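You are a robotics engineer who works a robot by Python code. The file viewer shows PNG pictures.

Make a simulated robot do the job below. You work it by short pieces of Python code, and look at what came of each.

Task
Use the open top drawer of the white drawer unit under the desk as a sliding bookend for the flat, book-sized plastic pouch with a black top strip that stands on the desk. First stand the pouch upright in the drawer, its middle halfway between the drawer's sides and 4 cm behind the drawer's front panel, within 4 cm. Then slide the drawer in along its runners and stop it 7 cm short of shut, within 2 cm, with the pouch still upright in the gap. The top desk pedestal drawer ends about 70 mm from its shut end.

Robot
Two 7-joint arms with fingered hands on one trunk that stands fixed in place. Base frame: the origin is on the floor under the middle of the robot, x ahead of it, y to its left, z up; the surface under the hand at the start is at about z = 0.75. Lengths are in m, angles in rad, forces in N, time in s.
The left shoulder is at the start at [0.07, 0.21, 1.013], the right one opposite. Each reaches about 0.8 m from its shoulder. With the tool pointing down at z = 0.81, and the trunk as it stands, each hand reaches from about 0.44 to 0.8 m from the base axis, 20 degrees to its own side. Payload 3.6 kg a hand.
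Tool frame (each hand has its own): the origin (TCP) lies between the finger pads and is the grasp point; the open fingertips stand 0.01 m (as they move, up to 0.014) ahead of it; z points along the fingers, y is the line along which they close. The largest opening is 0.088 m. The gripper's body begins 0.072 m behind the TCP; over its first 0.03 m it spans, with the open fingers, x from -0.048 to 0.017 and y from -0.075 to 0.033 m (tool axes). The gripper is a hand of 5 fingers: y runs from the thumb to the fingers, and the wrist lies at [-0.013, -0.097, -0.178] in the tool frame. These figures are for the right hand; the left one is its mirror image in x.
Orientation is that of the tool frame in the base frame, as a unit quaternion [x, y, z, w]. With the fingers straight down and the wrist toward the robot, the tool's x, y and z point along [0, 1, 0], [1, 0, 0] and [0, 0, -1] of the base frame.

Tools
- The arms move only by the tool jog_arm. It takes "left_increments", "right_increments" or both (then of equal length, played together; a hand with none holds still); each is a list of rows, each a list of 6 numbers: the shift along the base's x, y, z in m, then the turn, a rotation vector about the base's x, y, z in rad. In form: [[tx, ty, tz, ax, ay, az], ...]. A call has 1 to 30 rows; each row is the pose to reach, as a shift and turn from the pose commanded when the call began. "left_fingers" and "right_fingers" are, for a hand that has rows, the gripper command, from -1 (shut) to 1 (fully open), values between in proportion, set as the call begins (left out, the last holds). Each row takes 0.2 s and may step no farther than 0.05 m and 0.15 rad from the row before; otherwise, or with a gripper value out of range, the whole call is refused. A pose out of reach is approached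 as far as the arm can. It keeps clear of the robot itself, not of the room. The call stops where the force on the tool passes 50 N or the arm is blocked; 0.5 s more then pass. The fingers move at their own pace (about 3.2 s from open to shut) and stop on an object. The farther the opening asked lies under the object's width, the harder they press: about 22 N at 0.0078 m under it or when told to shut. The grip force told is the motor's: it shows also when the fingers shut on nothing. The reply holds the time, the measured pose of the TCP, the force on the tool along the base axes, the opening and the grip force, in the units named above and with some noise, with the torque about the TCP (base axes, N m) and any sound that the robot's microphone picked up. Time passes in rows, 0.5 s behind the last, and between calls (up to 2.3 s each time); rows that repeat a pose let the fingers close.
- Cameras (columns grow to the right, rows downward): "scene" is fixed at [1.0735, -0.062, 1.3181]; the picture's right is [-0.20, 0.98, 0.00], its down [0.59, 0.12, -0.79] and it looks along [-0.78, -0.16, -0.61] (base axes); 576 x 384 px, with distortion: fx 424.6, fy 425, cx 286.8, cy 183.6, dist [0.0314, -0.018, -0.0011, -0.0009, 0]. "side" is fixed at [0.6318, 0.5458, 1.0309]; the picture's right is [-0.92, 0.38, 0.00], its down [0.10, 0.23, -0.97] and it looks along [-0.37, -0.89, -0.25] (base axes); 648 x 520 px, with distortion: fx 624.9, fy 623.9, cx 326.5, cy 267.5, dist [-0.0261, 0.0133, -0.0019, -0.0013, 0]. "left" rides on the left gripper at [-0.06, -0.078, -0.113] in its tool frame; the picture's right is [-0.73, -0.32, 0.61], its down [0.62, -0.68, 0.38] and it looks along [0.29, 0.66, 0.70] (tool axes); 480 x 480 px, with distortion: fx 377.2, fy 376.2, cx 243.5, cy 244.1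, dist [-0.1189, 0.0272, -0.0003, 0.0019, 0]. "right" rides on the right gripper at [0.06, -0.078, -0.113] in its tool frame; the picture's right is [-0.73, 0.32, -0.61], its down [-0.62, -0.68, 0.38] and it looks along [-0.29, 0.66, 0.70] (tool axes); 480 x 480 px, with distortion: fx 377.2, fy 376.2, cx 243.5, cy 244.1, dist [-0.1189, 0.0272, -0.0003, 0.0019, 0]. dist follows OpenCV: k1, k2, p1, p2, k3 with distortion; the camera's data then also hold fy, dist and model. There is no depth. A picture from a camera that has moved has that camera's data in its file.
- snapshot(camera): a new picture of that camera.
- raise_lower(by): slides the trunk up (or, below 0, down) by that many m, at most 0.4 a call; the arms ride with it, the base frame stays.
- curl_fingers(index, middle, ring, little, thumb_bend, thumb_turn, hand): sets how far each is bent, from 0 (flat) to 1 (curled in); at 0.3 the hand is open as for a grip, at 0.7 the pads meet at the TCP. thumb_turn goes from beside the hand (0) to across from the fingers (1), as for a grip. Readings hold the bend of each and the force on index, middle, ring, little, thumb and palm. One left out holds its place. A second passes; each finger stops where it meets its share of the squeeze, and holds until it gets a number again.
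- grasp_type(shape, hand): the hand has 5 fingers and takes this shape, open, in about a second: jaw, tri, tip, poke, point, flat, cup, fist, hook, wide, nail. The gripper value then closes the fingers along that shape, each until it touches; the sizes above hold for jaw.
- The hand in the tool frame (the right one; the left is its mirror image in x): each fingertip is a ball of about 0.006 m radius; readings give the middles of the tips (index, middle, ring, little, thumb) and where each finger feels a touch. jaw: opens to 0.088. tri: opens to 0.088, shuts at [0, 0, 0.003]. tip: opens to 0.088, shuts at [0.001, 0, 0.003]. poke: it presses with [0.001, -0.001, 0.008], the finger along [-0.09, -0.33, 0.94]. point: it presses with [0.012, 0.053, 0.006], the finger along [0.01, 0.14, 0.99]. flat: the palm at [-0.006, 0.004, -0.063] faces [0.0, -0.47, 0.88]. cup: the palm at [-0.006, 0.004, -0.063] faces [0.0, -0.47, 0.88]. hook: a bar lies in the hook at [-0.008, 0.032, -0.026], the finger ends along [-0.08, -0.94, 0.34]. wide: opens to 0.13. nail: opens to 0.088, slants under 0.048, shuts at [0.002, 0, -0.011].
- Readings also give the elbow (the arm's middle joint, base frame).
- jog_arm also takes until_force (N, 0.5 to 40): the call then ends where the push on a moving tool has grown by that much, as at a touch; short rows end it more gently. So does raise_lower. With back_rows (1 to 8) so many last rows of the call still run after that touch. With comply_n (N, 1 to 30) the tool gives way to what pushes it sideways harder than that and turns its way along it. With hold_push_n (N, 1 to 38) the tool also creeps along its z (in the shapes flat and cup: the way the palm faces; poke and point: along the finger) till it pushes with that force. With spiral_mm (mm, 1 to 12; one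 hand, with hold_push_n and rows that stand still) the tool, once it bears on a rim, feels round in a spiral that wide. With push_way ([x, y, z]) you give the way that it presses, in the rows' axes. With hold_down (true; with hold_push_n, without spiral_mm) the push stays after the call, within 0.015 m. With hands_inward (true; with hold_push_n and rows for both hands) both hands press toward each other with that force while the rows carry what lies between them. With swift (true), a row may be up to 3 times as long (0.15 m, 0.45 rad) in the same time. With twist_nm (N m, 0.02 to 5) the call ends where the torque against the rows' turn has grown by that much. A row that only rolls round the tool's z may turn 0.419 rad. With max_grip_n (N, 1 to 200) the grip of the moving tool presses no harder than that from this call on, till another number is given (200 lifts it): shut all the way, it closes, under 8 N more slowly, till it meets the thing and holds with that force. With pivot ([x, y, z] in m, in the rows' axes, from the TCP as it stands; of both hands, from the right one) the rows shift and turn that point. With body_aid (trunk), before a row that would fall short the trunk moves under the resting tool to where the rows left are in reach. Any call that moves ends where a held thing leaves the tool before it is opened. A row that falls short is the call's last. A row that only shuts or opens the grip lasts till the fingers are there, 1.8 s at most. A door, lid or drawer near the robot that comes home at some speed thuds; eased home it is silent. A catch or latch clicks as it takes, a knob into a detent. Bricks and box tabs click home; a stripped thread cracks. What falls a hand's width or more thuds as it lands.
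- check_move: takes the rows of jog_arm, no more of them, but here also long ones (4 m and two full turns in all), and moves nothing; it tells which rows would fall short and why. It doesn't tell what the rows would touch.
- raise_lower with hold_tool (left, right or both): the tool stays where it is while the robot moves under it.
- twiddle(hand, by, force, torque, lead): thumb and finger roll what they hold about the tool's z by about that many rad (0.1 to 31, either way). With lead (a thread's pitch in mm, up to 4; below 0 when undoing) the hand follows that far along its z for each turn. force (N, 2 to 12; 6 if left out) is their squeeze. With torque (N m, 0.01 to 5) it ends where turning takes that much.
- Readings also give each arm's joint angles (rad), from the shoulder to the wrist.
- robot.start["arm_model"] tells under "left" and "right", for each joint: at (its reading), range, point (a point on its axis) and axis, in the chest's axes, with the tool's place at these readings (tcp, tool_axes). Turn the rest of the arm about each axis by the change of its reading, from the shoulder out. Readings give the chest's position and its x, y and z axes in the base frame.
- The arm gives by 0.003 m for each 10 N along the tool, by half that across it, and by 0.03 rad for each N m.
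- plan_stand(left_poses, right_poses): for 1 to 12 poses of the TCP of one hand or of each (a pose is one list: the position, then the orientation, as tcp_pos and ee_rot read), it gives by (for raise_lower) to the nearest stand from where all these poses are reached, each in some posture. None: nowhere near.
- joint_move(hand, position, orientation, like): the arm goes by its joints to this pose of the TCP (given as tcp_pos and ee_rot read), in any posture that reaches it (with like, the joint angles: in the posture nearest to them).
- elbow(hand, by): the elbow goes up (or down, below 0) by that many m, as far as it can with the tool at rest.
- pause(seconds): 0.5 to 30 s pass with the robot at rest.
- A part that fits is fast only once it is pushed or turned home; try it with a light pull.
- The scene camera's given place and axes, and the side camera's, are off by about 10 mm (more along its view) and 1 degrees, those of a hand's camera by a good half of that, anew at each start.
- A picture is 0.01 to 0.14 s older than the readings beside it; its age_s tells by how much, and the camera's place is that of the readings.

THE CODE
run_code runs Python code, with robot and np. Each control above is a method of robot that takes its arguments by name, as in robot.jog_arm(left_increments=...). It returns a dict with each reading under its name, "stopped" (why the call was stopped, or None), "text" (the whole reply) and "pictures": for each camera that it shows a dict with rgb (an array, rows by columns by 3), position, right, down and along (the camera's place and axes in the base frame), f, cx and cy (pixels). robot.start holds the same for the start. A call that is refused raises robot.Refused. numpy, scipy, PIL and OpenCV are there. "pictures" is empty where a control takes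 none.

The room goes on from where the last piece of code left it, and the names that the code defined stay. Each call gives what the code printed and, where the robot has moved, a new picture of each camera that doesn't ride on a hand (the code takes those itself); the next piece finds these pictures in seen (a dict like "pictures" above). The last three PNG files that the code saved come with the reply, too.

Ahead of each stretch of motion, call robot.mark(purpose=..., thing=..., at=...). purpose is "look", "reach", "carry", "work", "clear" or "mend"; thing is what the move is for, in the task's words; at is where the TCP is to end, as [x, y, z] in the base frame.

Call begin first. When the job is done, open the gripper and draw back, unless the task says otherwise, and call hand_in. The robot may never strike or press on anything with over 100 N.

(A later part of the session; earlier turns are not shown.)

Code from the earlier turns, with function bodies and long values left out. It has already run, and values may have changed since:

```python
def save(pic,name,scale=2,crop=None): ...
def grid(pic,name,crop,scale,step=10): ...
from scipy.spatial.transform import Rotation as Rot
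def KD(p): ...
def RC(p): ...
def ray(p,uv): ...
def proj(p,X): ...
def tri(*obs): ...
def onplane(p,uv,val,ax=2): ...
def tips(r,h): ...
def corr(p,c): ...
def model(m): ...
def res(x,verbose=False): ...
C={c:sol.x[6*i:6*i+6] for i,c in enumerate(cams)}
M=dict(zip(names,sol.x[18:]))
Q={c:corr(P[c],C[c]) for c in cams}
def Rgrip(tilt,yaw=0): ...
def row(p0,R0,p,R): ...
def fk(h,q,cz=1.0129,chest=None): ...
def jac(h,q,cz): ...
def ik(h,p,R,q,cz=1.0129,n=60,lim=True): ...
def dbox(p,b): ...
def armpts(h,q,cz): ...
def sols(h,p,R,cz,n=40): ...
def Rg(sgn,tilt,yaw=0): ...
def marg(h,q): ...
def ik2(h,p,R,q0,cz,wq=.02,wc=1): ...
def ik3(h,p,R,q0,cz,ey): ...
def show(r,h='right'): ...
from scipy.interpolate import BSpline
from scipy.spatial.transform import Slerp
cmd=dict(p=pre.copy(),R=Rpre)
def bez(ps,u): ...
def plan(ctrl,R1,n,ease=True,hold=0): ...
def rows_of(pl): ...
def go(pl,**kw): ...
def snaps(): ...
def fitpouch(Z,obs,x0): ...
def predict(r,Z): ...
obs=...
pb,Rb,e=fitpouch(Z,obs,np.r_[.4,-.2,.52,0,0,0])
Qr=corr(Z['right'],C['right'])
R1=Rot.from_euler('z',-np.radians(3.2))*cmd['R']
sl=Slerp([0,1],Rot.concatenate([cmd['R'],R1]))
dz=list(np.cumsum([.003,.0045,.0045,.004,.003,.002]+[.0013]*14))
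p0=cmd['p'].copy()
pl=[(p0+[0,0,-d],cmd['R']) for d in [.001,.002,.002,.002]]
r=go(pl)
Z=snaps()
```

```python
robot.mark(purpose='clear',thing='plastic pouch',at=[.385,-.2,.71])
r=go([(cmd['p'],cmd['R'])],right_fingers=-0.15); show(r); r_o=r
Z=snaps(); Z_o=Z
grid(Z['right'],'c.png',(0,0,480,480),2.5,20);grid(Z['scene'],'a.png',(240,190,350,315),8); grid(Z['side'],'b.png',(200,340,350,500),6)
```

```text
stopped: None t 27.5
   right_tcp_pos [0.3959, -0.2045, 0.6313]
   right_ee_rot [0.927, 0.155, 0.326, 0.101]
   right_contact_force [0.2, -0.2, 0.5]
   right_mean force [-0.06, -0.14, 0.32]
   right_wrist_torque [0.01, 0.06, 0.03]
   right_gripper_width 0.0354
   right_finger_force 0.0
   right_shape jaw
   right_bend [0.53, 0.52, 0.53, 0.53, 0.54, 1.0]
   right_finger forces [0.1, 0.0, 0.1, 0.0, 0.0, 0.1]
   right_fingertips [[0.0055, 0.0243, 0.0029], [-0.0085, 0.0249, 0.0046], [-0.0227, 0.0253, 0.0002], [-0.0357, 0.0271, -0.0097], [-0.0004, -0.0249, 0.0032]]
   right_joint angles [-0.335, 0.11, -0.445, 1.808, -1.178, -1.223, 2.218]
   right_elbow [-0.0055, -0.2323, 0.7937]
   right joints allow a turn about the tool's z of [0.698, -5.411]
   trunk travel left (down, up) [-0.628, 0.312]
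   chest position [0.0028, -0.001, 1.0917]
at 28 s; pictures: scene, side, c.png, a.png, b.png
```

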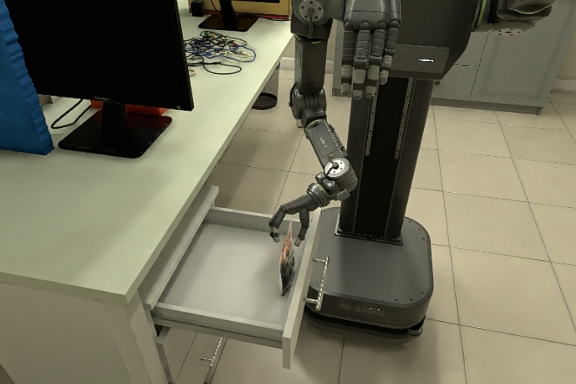

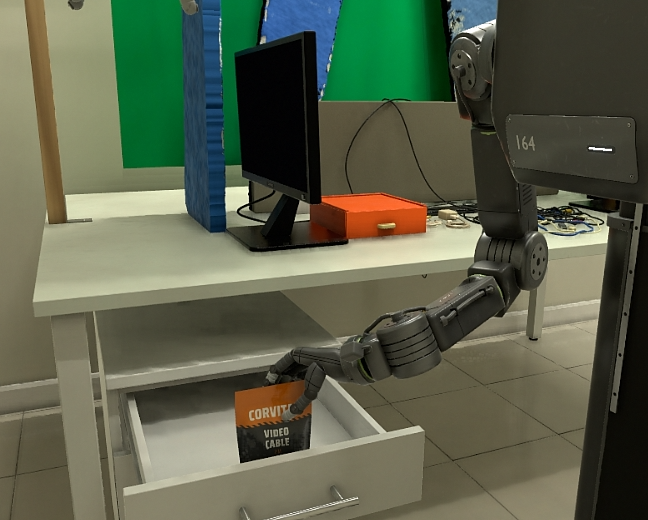

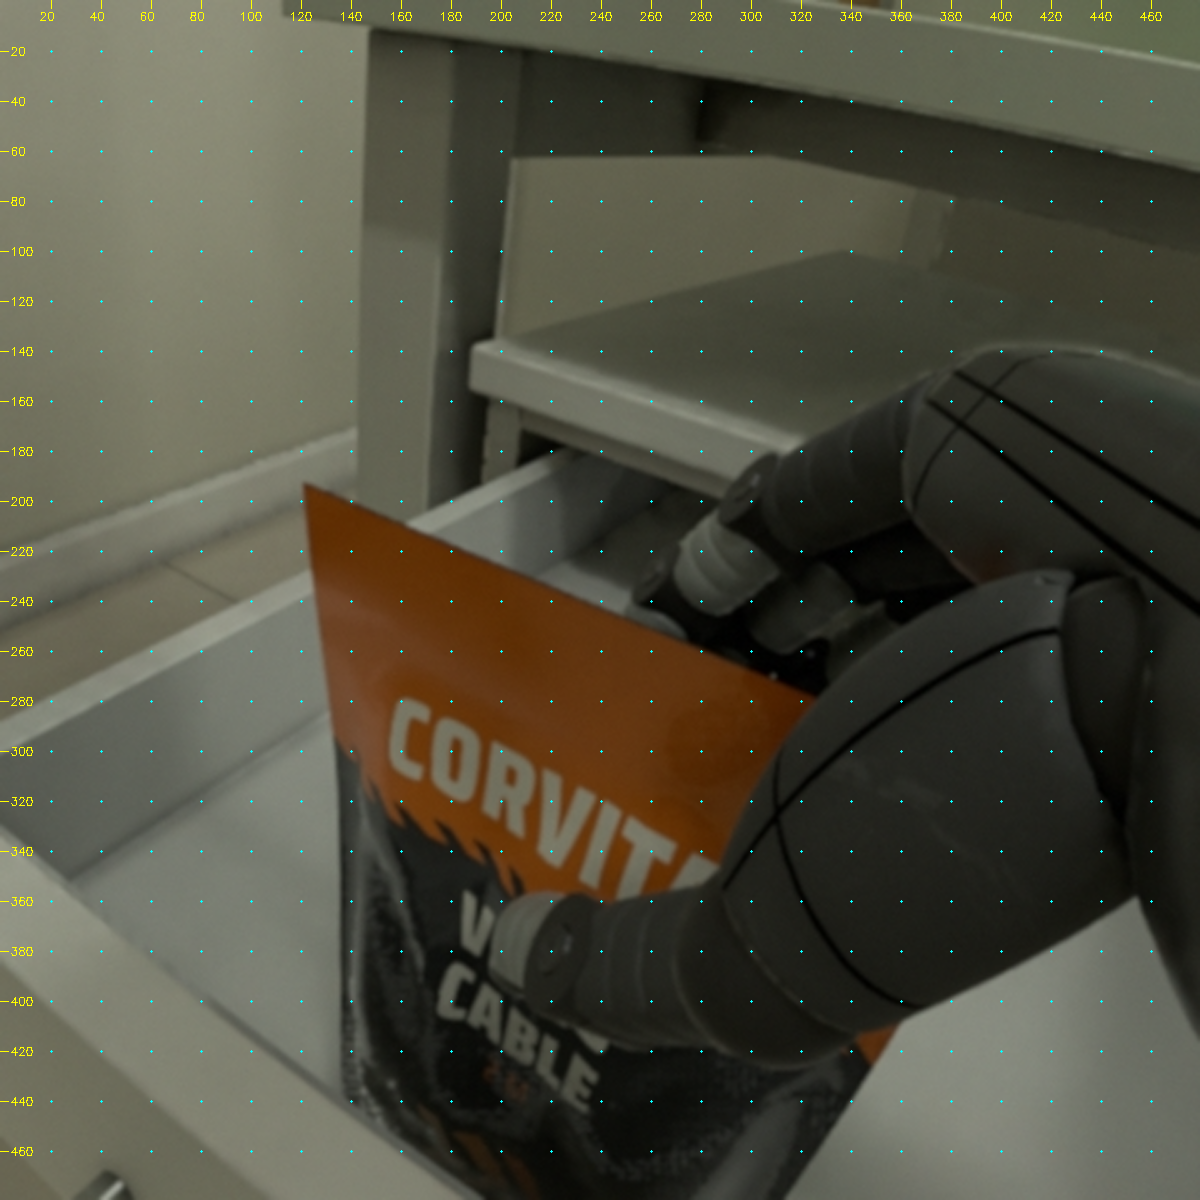

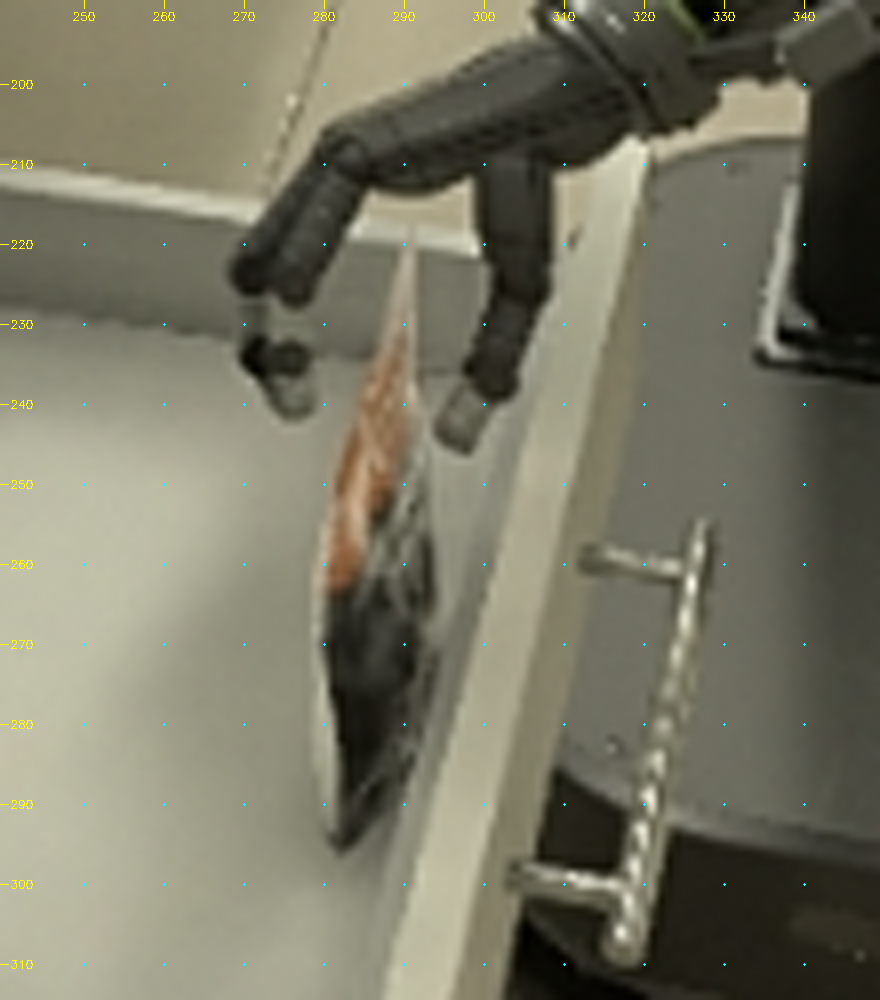

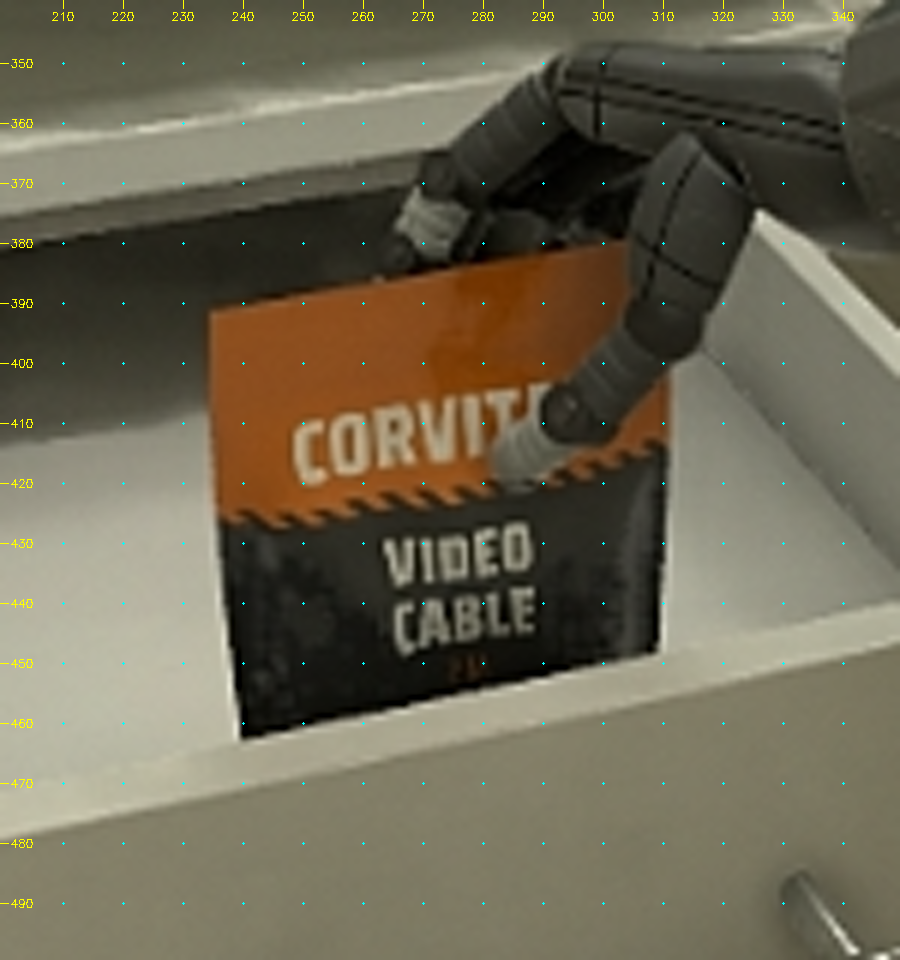

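```python
obs=[('scene','t-',(291,218)),('scene','b+',(282.2,296.5)),('side','t+',(234.1,391.3)),('side','C',(251,415)),('side','V',(266,433.2)),('side','O',(286,430.7)),('side','2M',(277.5,450.5)),
('right','t+',(120.8,192.5)),('right','C',(162.3,295.5)),('right','V',(189.5,369.5))]
pb,Rb,e=fitpouch(Z,obs,np.r_[.4,-.2,.5,0,0,0]); print(pb,Rb.as_euler('xyz',degrees=True),e)
K=np.array([-.009,.043,-.05]); Rpu=Rot.from_euler('x',.15)*Rg(-1,.65,.28)
A=np.array([.40,-.092,.52])-Rpu.apply(K); print('A',A)
HP=np.array(r_o['right_fingertips']+[[-.009,.046,-.033],[-.009,.039,-.009],[-.009,.028,-.073],[-.025,.043,-.033],[-.04,.035,-.04],[-.04,.015,-.068],[.008,.033,-.035],[0,-.04,-.035],[-.03,-.03,-.09]])
BOX={'pouch':(np.array([.343,-.207,.49]),np.array([.456,-.2,.665])),'panel':(np.array([.19,-.168,.46]),np.array([.61,-.151,.578])),'bar':(np.array([.31,-.12,.514]),np.array([.49,-.107,.527]))}
p0=cmd['p'].copy(); sl=Slerp([0,1],Rot.concatenate([cmd['R'],Rpu]))
ctrl=np.array([p0,p0+[0,0,.04],p0+[0,0,.078],[.405,-.13,.715],[.425,-.05,.68],[A[0],A[1]+.003,.57],A])
sp=BSpline(np.r_[[0]*3,np.linspace(0,1,len(ctrl)-2),[1]*3],ctrl,3); uu=np.linspace(0,1,500); pp=sp(uu); ss=np.r_[0,np.cumsum(np.linalg.norm(np.diff(pp,axis=0),axis=1))]; print(ss[-1])
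def at(sv):
    w=np.clip((sv-.05)/(ss[-1]*.65-.05),0,1); return sp(np.interp(sv,ss,uu)),sl(w*w*(3-2*w))
n=20; pl=[at(ss[-1]*(.5-.5*np.cos(np.pi*i/n))) for i in range(1,n+1)]
q=np.array(r_o['right_joint angles'])
for p,R in pl:
    q,e=ik2('right',p,R,q,1.092)
    print(np.round(p,3),{k:round(float(dbox(R.apply(HP)+p,b).min()-.008),3) for k,b in BOX.items()},np.round(q,2))
print(robot.check_move(right_increments=rows_of(pl+[(A+[0,-d,0],Rpu) for d in (.06,.12,.18,.25)]))['text'])
```

```text
[ 0.3982 -0.2042  0.4939] [-0.6032  1.0156  1.4613] [ 0.5 -0.9  0.2  1.2  0.3  1.6  0.5  0.4  0.1  0.3 -0.1  0.2  0.6  0.3
  0.1 -0.6  0.2 -1.4  0.4 -0.8]
A [ 0.4241 -0.0358  0.4937]
0.3979080134459423
[ 0.396 -0.205  0.634] {'pouch': 0.009, 'panel': 0.04, 'bar': 0.107} [-0.39 -0.05 -0.3   1.81 -1.27 -1.06  2.14]
[ 0.396 -0.205  0.641] {'pouch': 0.009, 'panel': 0.047, 'bar': 0.114} [-0.4  -0.05 -0.29  1.84 -1.26 -1.06  2.11]
[ 0.396 -0.205  0.653] {'pouch': 0.009, 'panel': 0.059, 'bar': 0.124} [-0.41 -0.06 -0.29  1.89 -1.25 -1.07  2.07]
[ 0.396 -0.205  0.669] {'pouch': 0.01, 'panel': 0.075, 'bar': 0.138} [-0.42 -0.07 -0.29  1.95 -1.24 -1.08  2.01]
[ 0.396 -0.201  0.689] {'pouch': 0.018, 'panel': 0.094, 'bar': 0.155} [-0.43 -0.09 -0.3   2.01 -1.23 -1.1   1.94]
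[ 0.398 -0.185  0.706] {'pouch': 0.027, 'panel': 0.11, 'bar': 0.166} [-0.42 -0.13 -0.33  2.06 -1.22 -1.13  1.88]
[ 0.402 -0.159  0.711] {'pouch': 0.03, 'panel': 0.118, 'bar': 0.169} [-0.4  -0.17 -0.38  2.06 -1.2  -1.17  1.87]
[ 0.406 -0.131  0.709] {'pouch': 0.038, 'panel': 0.112, 'bar': 0.168} [-0.38 -0.19 -0.42  2.04 -1.16 -1.19  1.88]
[ 0.412 -0.102  0.7  ] {'pouch': 0.057, 'panel': 0.101, 'bar': 0.152} [-0.34 -0.21 -0.45  1.99 -1.09 -1.21  1.91]
[ 0.418 -0.077  0.683] {'pouch': 0.067, 'panel': 0.089, 'bar': 0.132} [-0.3  -0.21 -0.47  1.92 -1.02 -1.22  1.98]
[ 0.421 -0.059  0.658] {'pouch': 0.079, 'panel': 0.077, 'bar': 0.106} [-0.26 -0.18 -0.49  1.83 -0.96 -1.2   2.08]
[ 0.423 -0.048  0.63 ] {'pouch': 0.09, 'panel': 0.066, 'bar': 0.08} [-0.23 -0.16 -0.52  1.72 -0.95 -1.17  2.19]
[ 0.424 -0.041  0.602] {'pouch': 0.097, 'panel': 0.055, 'bar': 0.057} [-0.19 -0.13 -0.54  1.6  -0.96 -1.15  2.3 ]
[ 0.424 -0.038  0.576] {'pouch': 0.1, 'panel': 0.052, 'bar': 0.039} [-0.14 -0.11 -0.57  1.48 -0.96 -1.12  2.4 ]
[ 0.424 -0.036  0.552] {'pouch': 0.102, 'panel': 0.053, 'bar': 0.025} [-0.1  -0.1  -0.61  1.37 -0.96 -1.1   2.5 ]
[ 0.424 -0.035  0.532] {'pouch': 0.103, 'panel': 0.054, 'bar': 0.012} [-0.08 -0.11 -0.6   1.26 -0.99 -1.05  2.57]
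[ 0.424 -0.035  0.515] {'pouch': 0.103, 'panel': 0.054, 'bar': 0.01} [-0.05 -0.12 -0.6   1.17 -1.02 -1.02  2.64]
[ 0.424 -0.035  0.503] {'pouch': 0.102, 'panel': 0.053, 'bar': 0.009} [-0.03 -0.13 -0.6   1.1  -1.04 -0.99  2.69]
[ 0.424 -0.036  0.496] {'pouch': 0.102, 'panel': 0.053, 'bar': 0.01} [-0.02 -0.13 -0.6   1.06 -1.05 -0.98  2.72]
[ 0.424 -0.036  0.494] {'pouch': 0.102, 'panel': 0.053, 'bar': 0.011} [-0.01 -0.14 -0.6   1.04 -1.06 -0.97  2.73]
every row is in reach
right fingertips at the last pose, as now bent (base frame): [[0.435, -0.306, 0.49], [0.425, -0.309, 0.48], [0.412, -0.312, 0.474], [0.397, -0.318, 0.473], [0.418, -0.26, 0.494]]
at 28 s; pictures: scene, side
```

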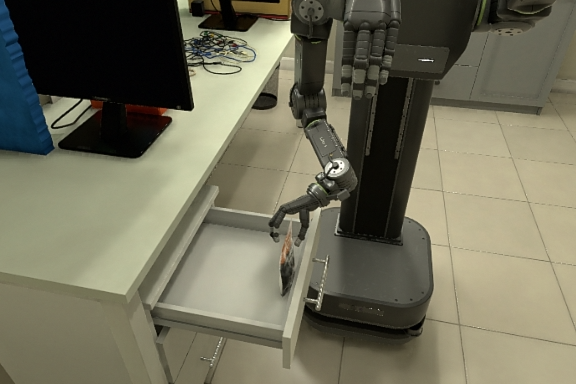

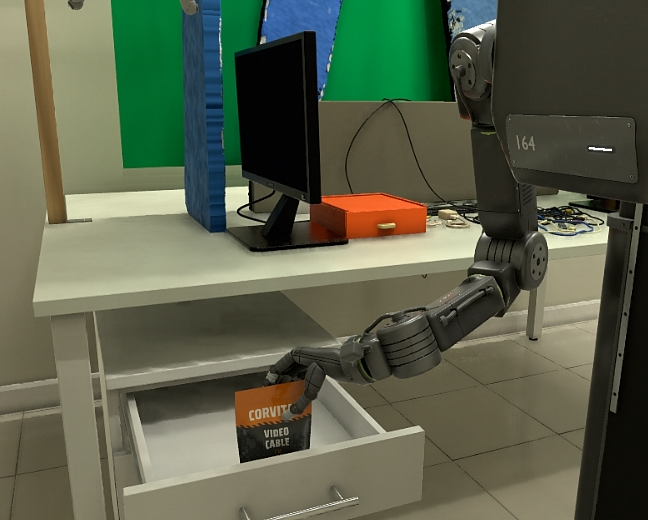

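```python
robot.mark(purpose='reach',thing='top drawer handle',at=list(A))
r=go(pl); show(r); r_a=r
Z=snaps(); Z_a=Z
grid(Z['right'],'c.png',(0,0,480,480),2.5,20);grid(Z['scene'],'a.png',(265,200,400,325),8); grid(Z['side'],'b.png',(200,360,440,520),5)
```

```text
stopped: None t 31.9
   right_tcp_pos [0.4235, -0.0338, 0.4933]
   right_ee_rot [0.933, 0.108, 0.325, -0.113]
   right_contact_force [0.0, -0.5, 0.4]
   right_wrist_torque [0.0, -0.01, -0.05]
   right_gripper_width 0.0354
   right_finger_force 0.0
   right_shape jaw
   right_bend [0.53, 0.52, 0.53, 0.53, 0.54, 1.0]
   right_finger forces [0.0, 0.0, 0.0, 0.1, 0.0, 0.0]
   right_fingertips [[0.0055, 0.0243, 0.0029], [-0.0085, 0.0249, 0.0046], [-0.0227, 0.0253, 0.0002], [-0.0357, 0.0271, -0.0097], [-0.0004, -0.0249, 0.0032]]
   right_joint angles [0.096, -0.024, -0.887, 1.033, -0.841, -1.114, 2.852]
   right_elbow [0.1177, -0.1801, 0.788]
   right joints allow a turn about the tool's z of [0.698, -4.014]
   trunk travel left (down, up) [-0.628, 0.312]
   chest position [0.0034, 0.0005, 1.092]
at 32 s; pictures: scene, side, c.png, a.png, b.png
```

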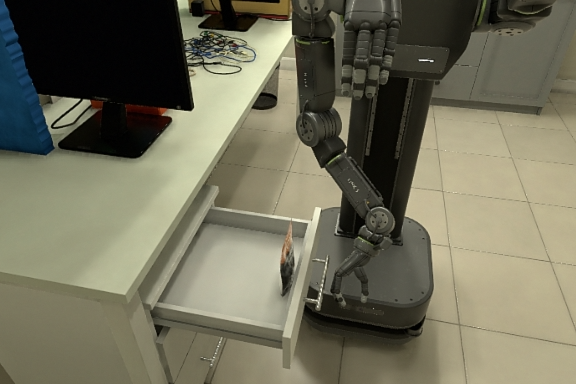

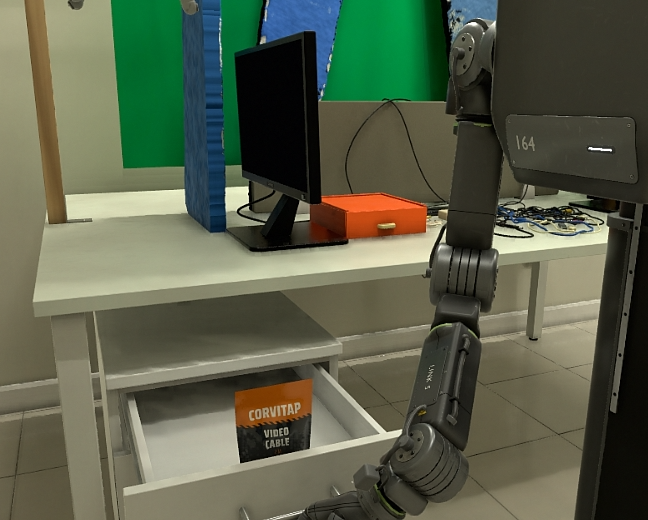

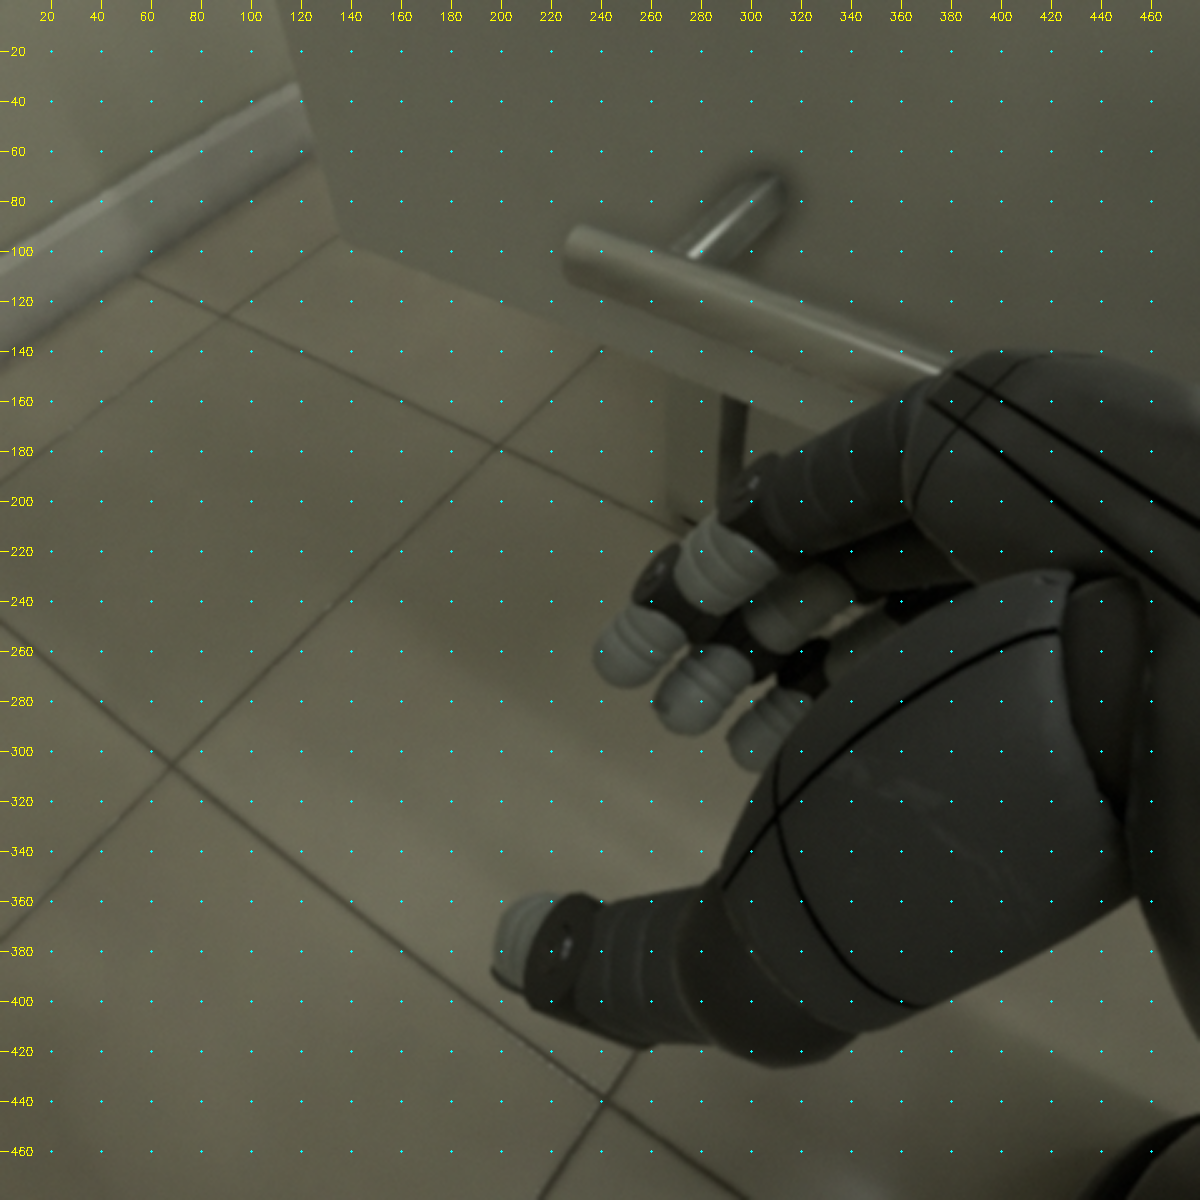

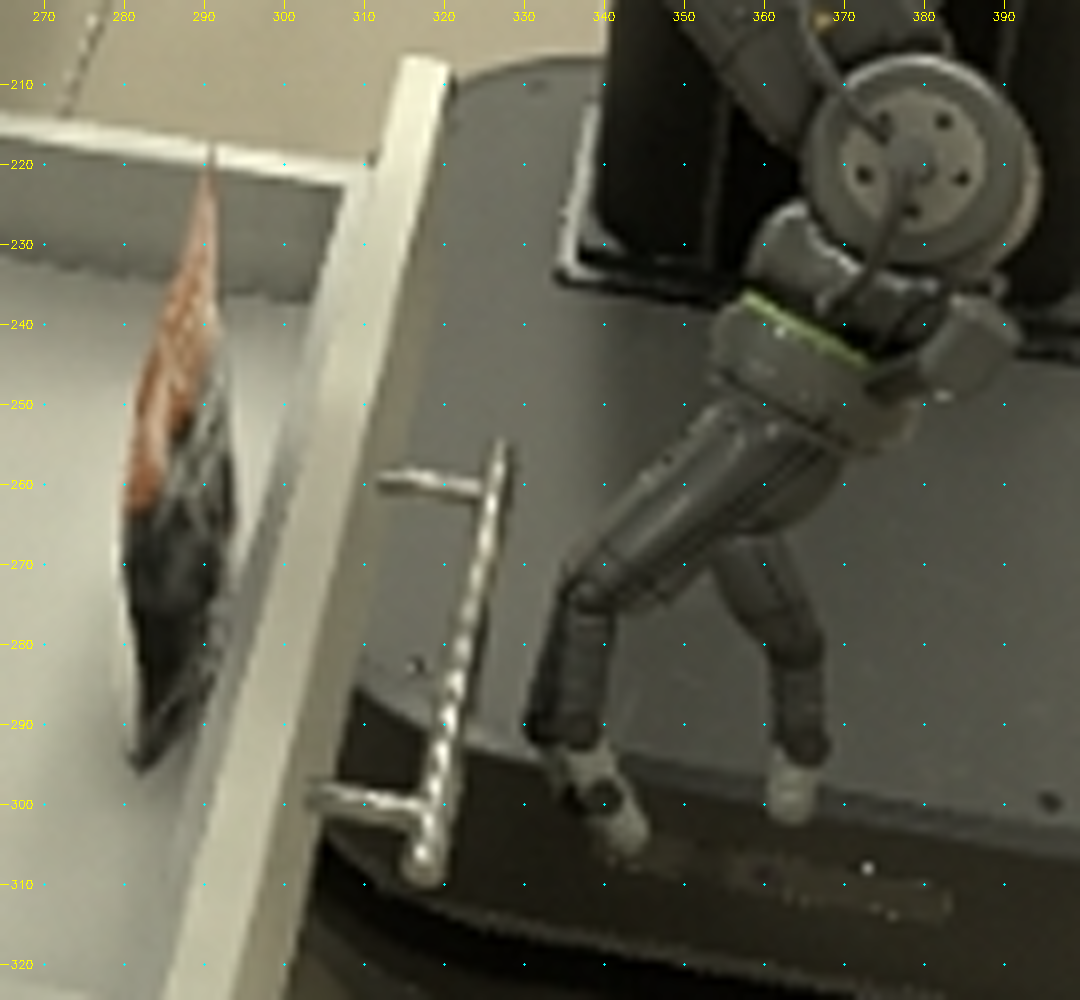

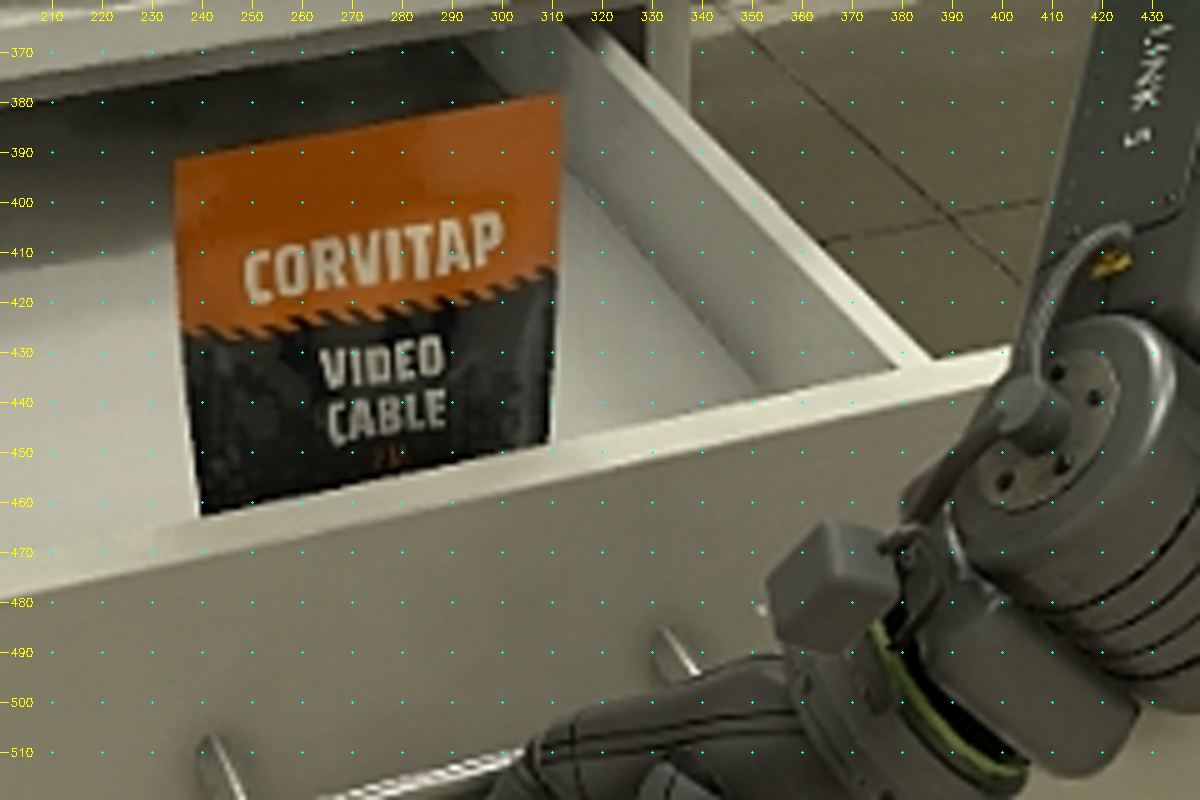

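```python
robot.mark(purpose='work',thing='top drawer',at=list(A+[0,-.247,0]))
stp=np.array([2,4,5,5,5,5,6,8,10,12]+[13]*7+[12,11,10,8,6,4,3,2,1])/1000
p0=cmd['p'].copy()
r=go([(p0+[0,-d,0],Rpu) for d in np.cumsum(stp)]); show(r); r_p=r
Z=snaps(); Z_p=Z
grid(Z['right'],'c.png',(0,0,480,480),2.5,20);grid(Z['scene'],'a.png',(130,170,310,384),6); grid(Z['side'],'b.png',(85,320,420,520),4)
```

```text
stopped: None t 37.4
   right_tcp_pos [0.4236, -0.2429, 0.493]
   right_ee_rot [0.933, 0.109, 0.325, -0.114]
   right_contact_force [-0.6, 3.1, -0.1]
   right_wrist_torque [-0.08, -0.01, -0.04]
   right_gripper_width 0.0366
   right_finger_force 0.1
   right_shape jaw
   right_bend [0.53, 0.53, 0.53, 0.53, 0.54, 1.0]
   right_finger forces [0.1, 3.2, 0.1, 0.0, 0.0, 0.0]
   right_fingertips [[0.0055, 0.0243, 0.0029], [-0.0101, 0.0253, 0.0027], [-0.0227, 0.0253, 0.0002], [-0.0357, 0.0271, -0.0097], [-0.0004, -0.0249, 0.0032]]
   right_touch [None, [-0.0087, 0.0425, -0.0453], None, None, None]
   right_joint angles [-0.087, 0.393, -0.607, 1.34, -0.668, -0.833, 2.688]
   right_elbow [0.0713, -0.3113, 0.8022]
   right joints allow a turn about the tool's z of [2.094, -0.873]
   trunk travel left (down, up) [-0.628, 0.312]
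   chest position [0.0032, -0.0, 1.0923]
at 37 s; pictures: scene, side, c.png, a.png, b.png
```

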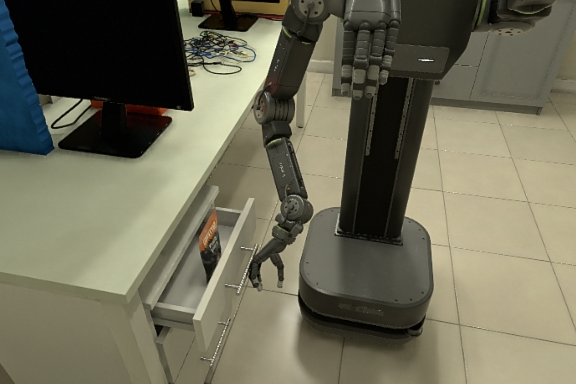

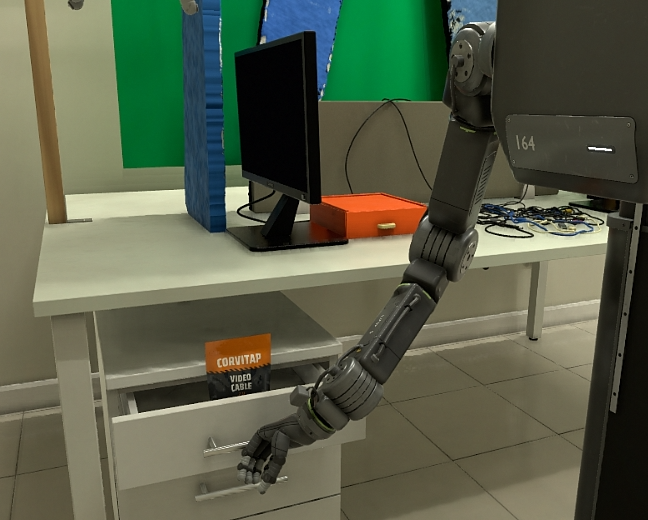

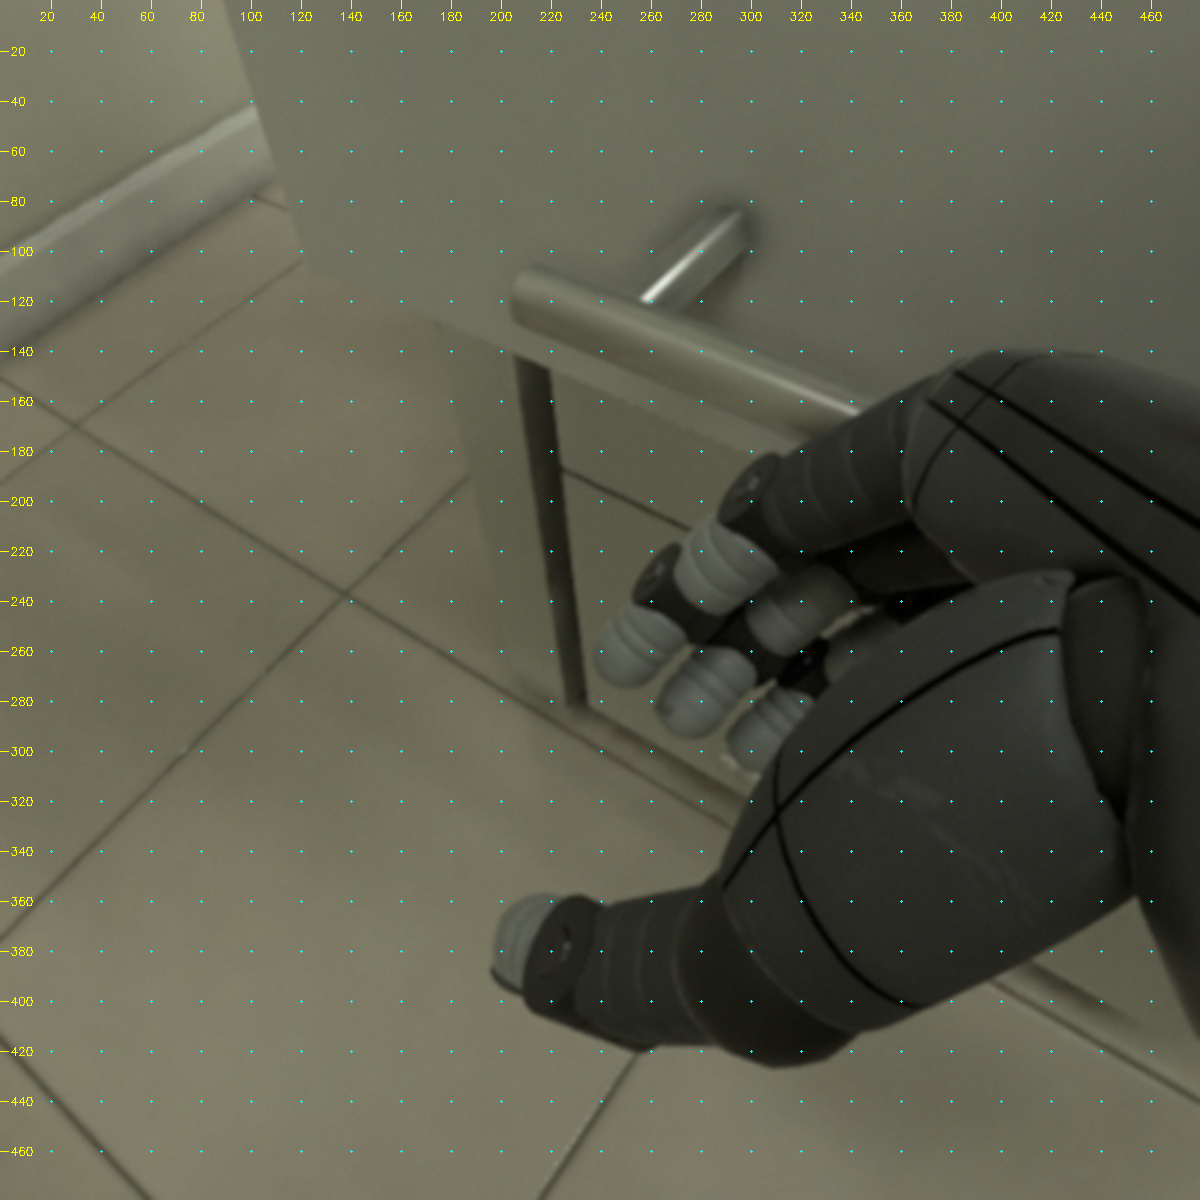

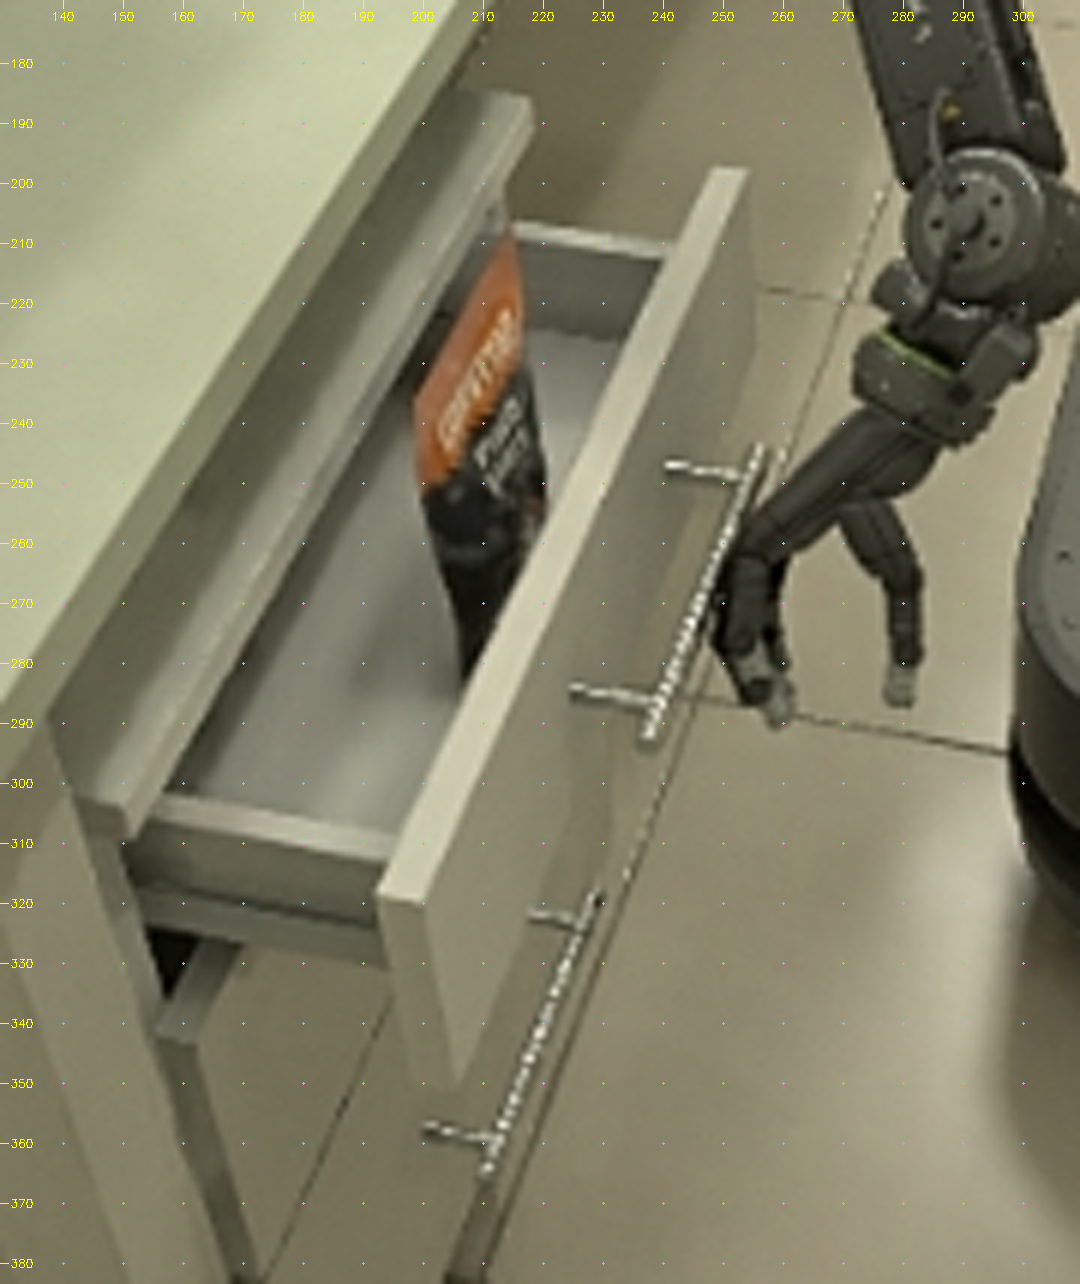

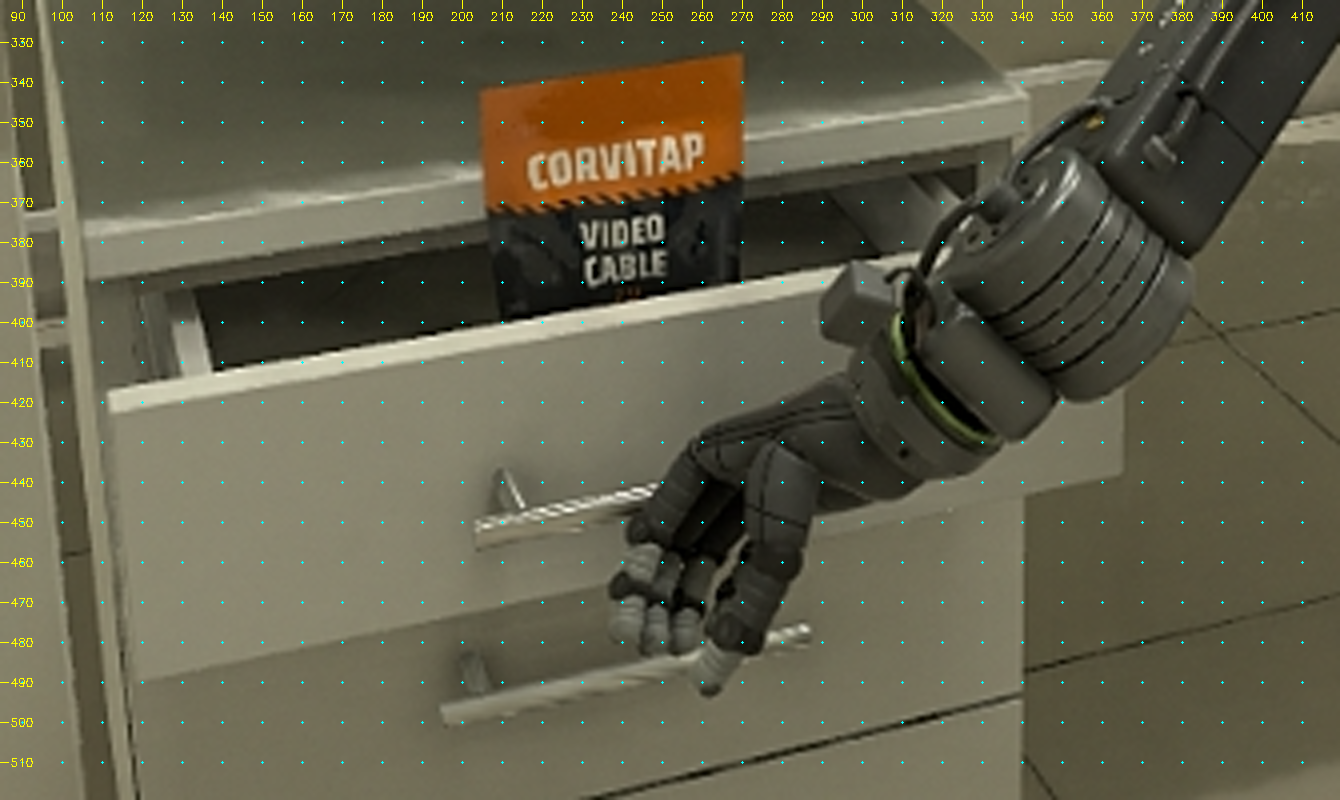

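```python
def T2(a,b): return tri((Q['scene'],a),(Q['side'],b))
print('panel +x out',T2((200.3,320.3),(111.7,422.5)), onplane(Q['scene'],(200.3,320.3),M['zp']),onplane(Q['scene'],(254.3,198),M['zp']))
print('post top',T2((224.8,284.3),(210,439)),'post 2nd',T2((200.5,357.7),(202,484.5)))
print('bar end top',T2((237.3,293),(203.3,453.5)),'2nd',T2((210.7,365),(195,498.5)))
print('pouch',T2((198.5,236.5),(204.7,342)),T2((214.7,206.5),(270.3,332.7)))
print('contact',np.array(r['right_tcp_pos'])+Rpu.apply(r['right_touch'][1]))
```

```text
panel +x out (array([ 0.6071, -0.3422,  0.5773]), [0.0001, 0.0001]) [ 0.6074 -0.342   0.5777] [ 0.1943 -0.3424  0.5777]
post top (array([ 0.4634, -0.3431,  0.5199]), [0.0009, 0.0009]) post 2nd (array([ 0.5134, -0.4011,  0.3673]), [0.0535, 0.0535])
bar end top (array([ 0.4816, -0.3057,  0.5194]), [0.001, 0.001]) 2nd (array([ 0.5295, -0.3689,  0.367 ]), [0.0507, 0.0507])
pouch (array([ 0.4547, -0.3962,  0.6622]), [0.0001, 0.0001]) (array([ 0.3454, -0.3973,  0.6617]), [0.0009, 0.0009])
contact [ 0.4023 -0.2973  0.5159]
at 37 s; pictures: none, as the robot has not moved
```

```python
a=onplane(Q['scene'],(200.5,357.7),.4636,0); b=onplane(Q['side'],(340.3,470),M['xb'],0); c=onplane(Q['scene'],(161.8,343.2),M['xa'],0)
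print(a,b,c)
assert abs(np.mean([a[1],b[1],c[1]])+.4497)<.005
stp=np.array([1.5,3,4.5,5.5,6,5.5,4.5,3,1.7,.8])/1000
p0=cmd['p'].copy()
r=go([(p0+[0,-d,0],Rpu) for d in np.cumsum(stp)]); show(r); r_p2=r
Z=snaps()
grid(Z['scene'],'a.png',(130,170,310,384),6); grid(Z['side'],'b.png',(85,320,420,520),4)
```

```text
[ 0.4636 -0.4491  0.1638] [ 0.1923 -0.4481  0.3355] [ 0.6068 -0.4499  0.4586]
stopped: None t 39.9
   right_tcp_pos [0.4234, -0.2799, 0.4915]
   right_ee_rot [0.933, 0.108, 0.325, -0.113]
   right_contact_force [-1.2, 3.8, -0.7]
   right_wrist_torque [-0.03, -0.03, -0.1]
   right_gripper_width 0.0367
   right_finger_force 0.0
   right_shape jaw
   right_bend [0.53, 0.53, 0.53, 0.53, 0.54, 1.0]
   right_finger forces [0.0, 3.3, 0.1, 0.1, 0.1, 0.0]
   right_fingertips [[0.0055, 0.0243, 0.0029], [-0.0091, 0.0257, 0.0025], [-0.0227, 0.0253, 0.0002], [-0.0357, 0.0271, -0.0097], [-0.0004, -0.0249, 0.0032]]
   right_touch [None, [-0.0096, 0.0437, -0.047], None, None, None]
   right_joint angles [-0.101, 0.452, -0.567, 1.333, -0.63, -0.768, 2.686]
   right_elbow [0.0677, -0.3286, 0.8058]
   right joints allow a turn about the tool's z of [2.269, -0.698]
   trunk travel left (down, up) [-0.628, 0.312]
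   chest position [0.0014, -0.0008, 1.0947]
at 40 s; pictures: scene, side, a.png, b.png
```

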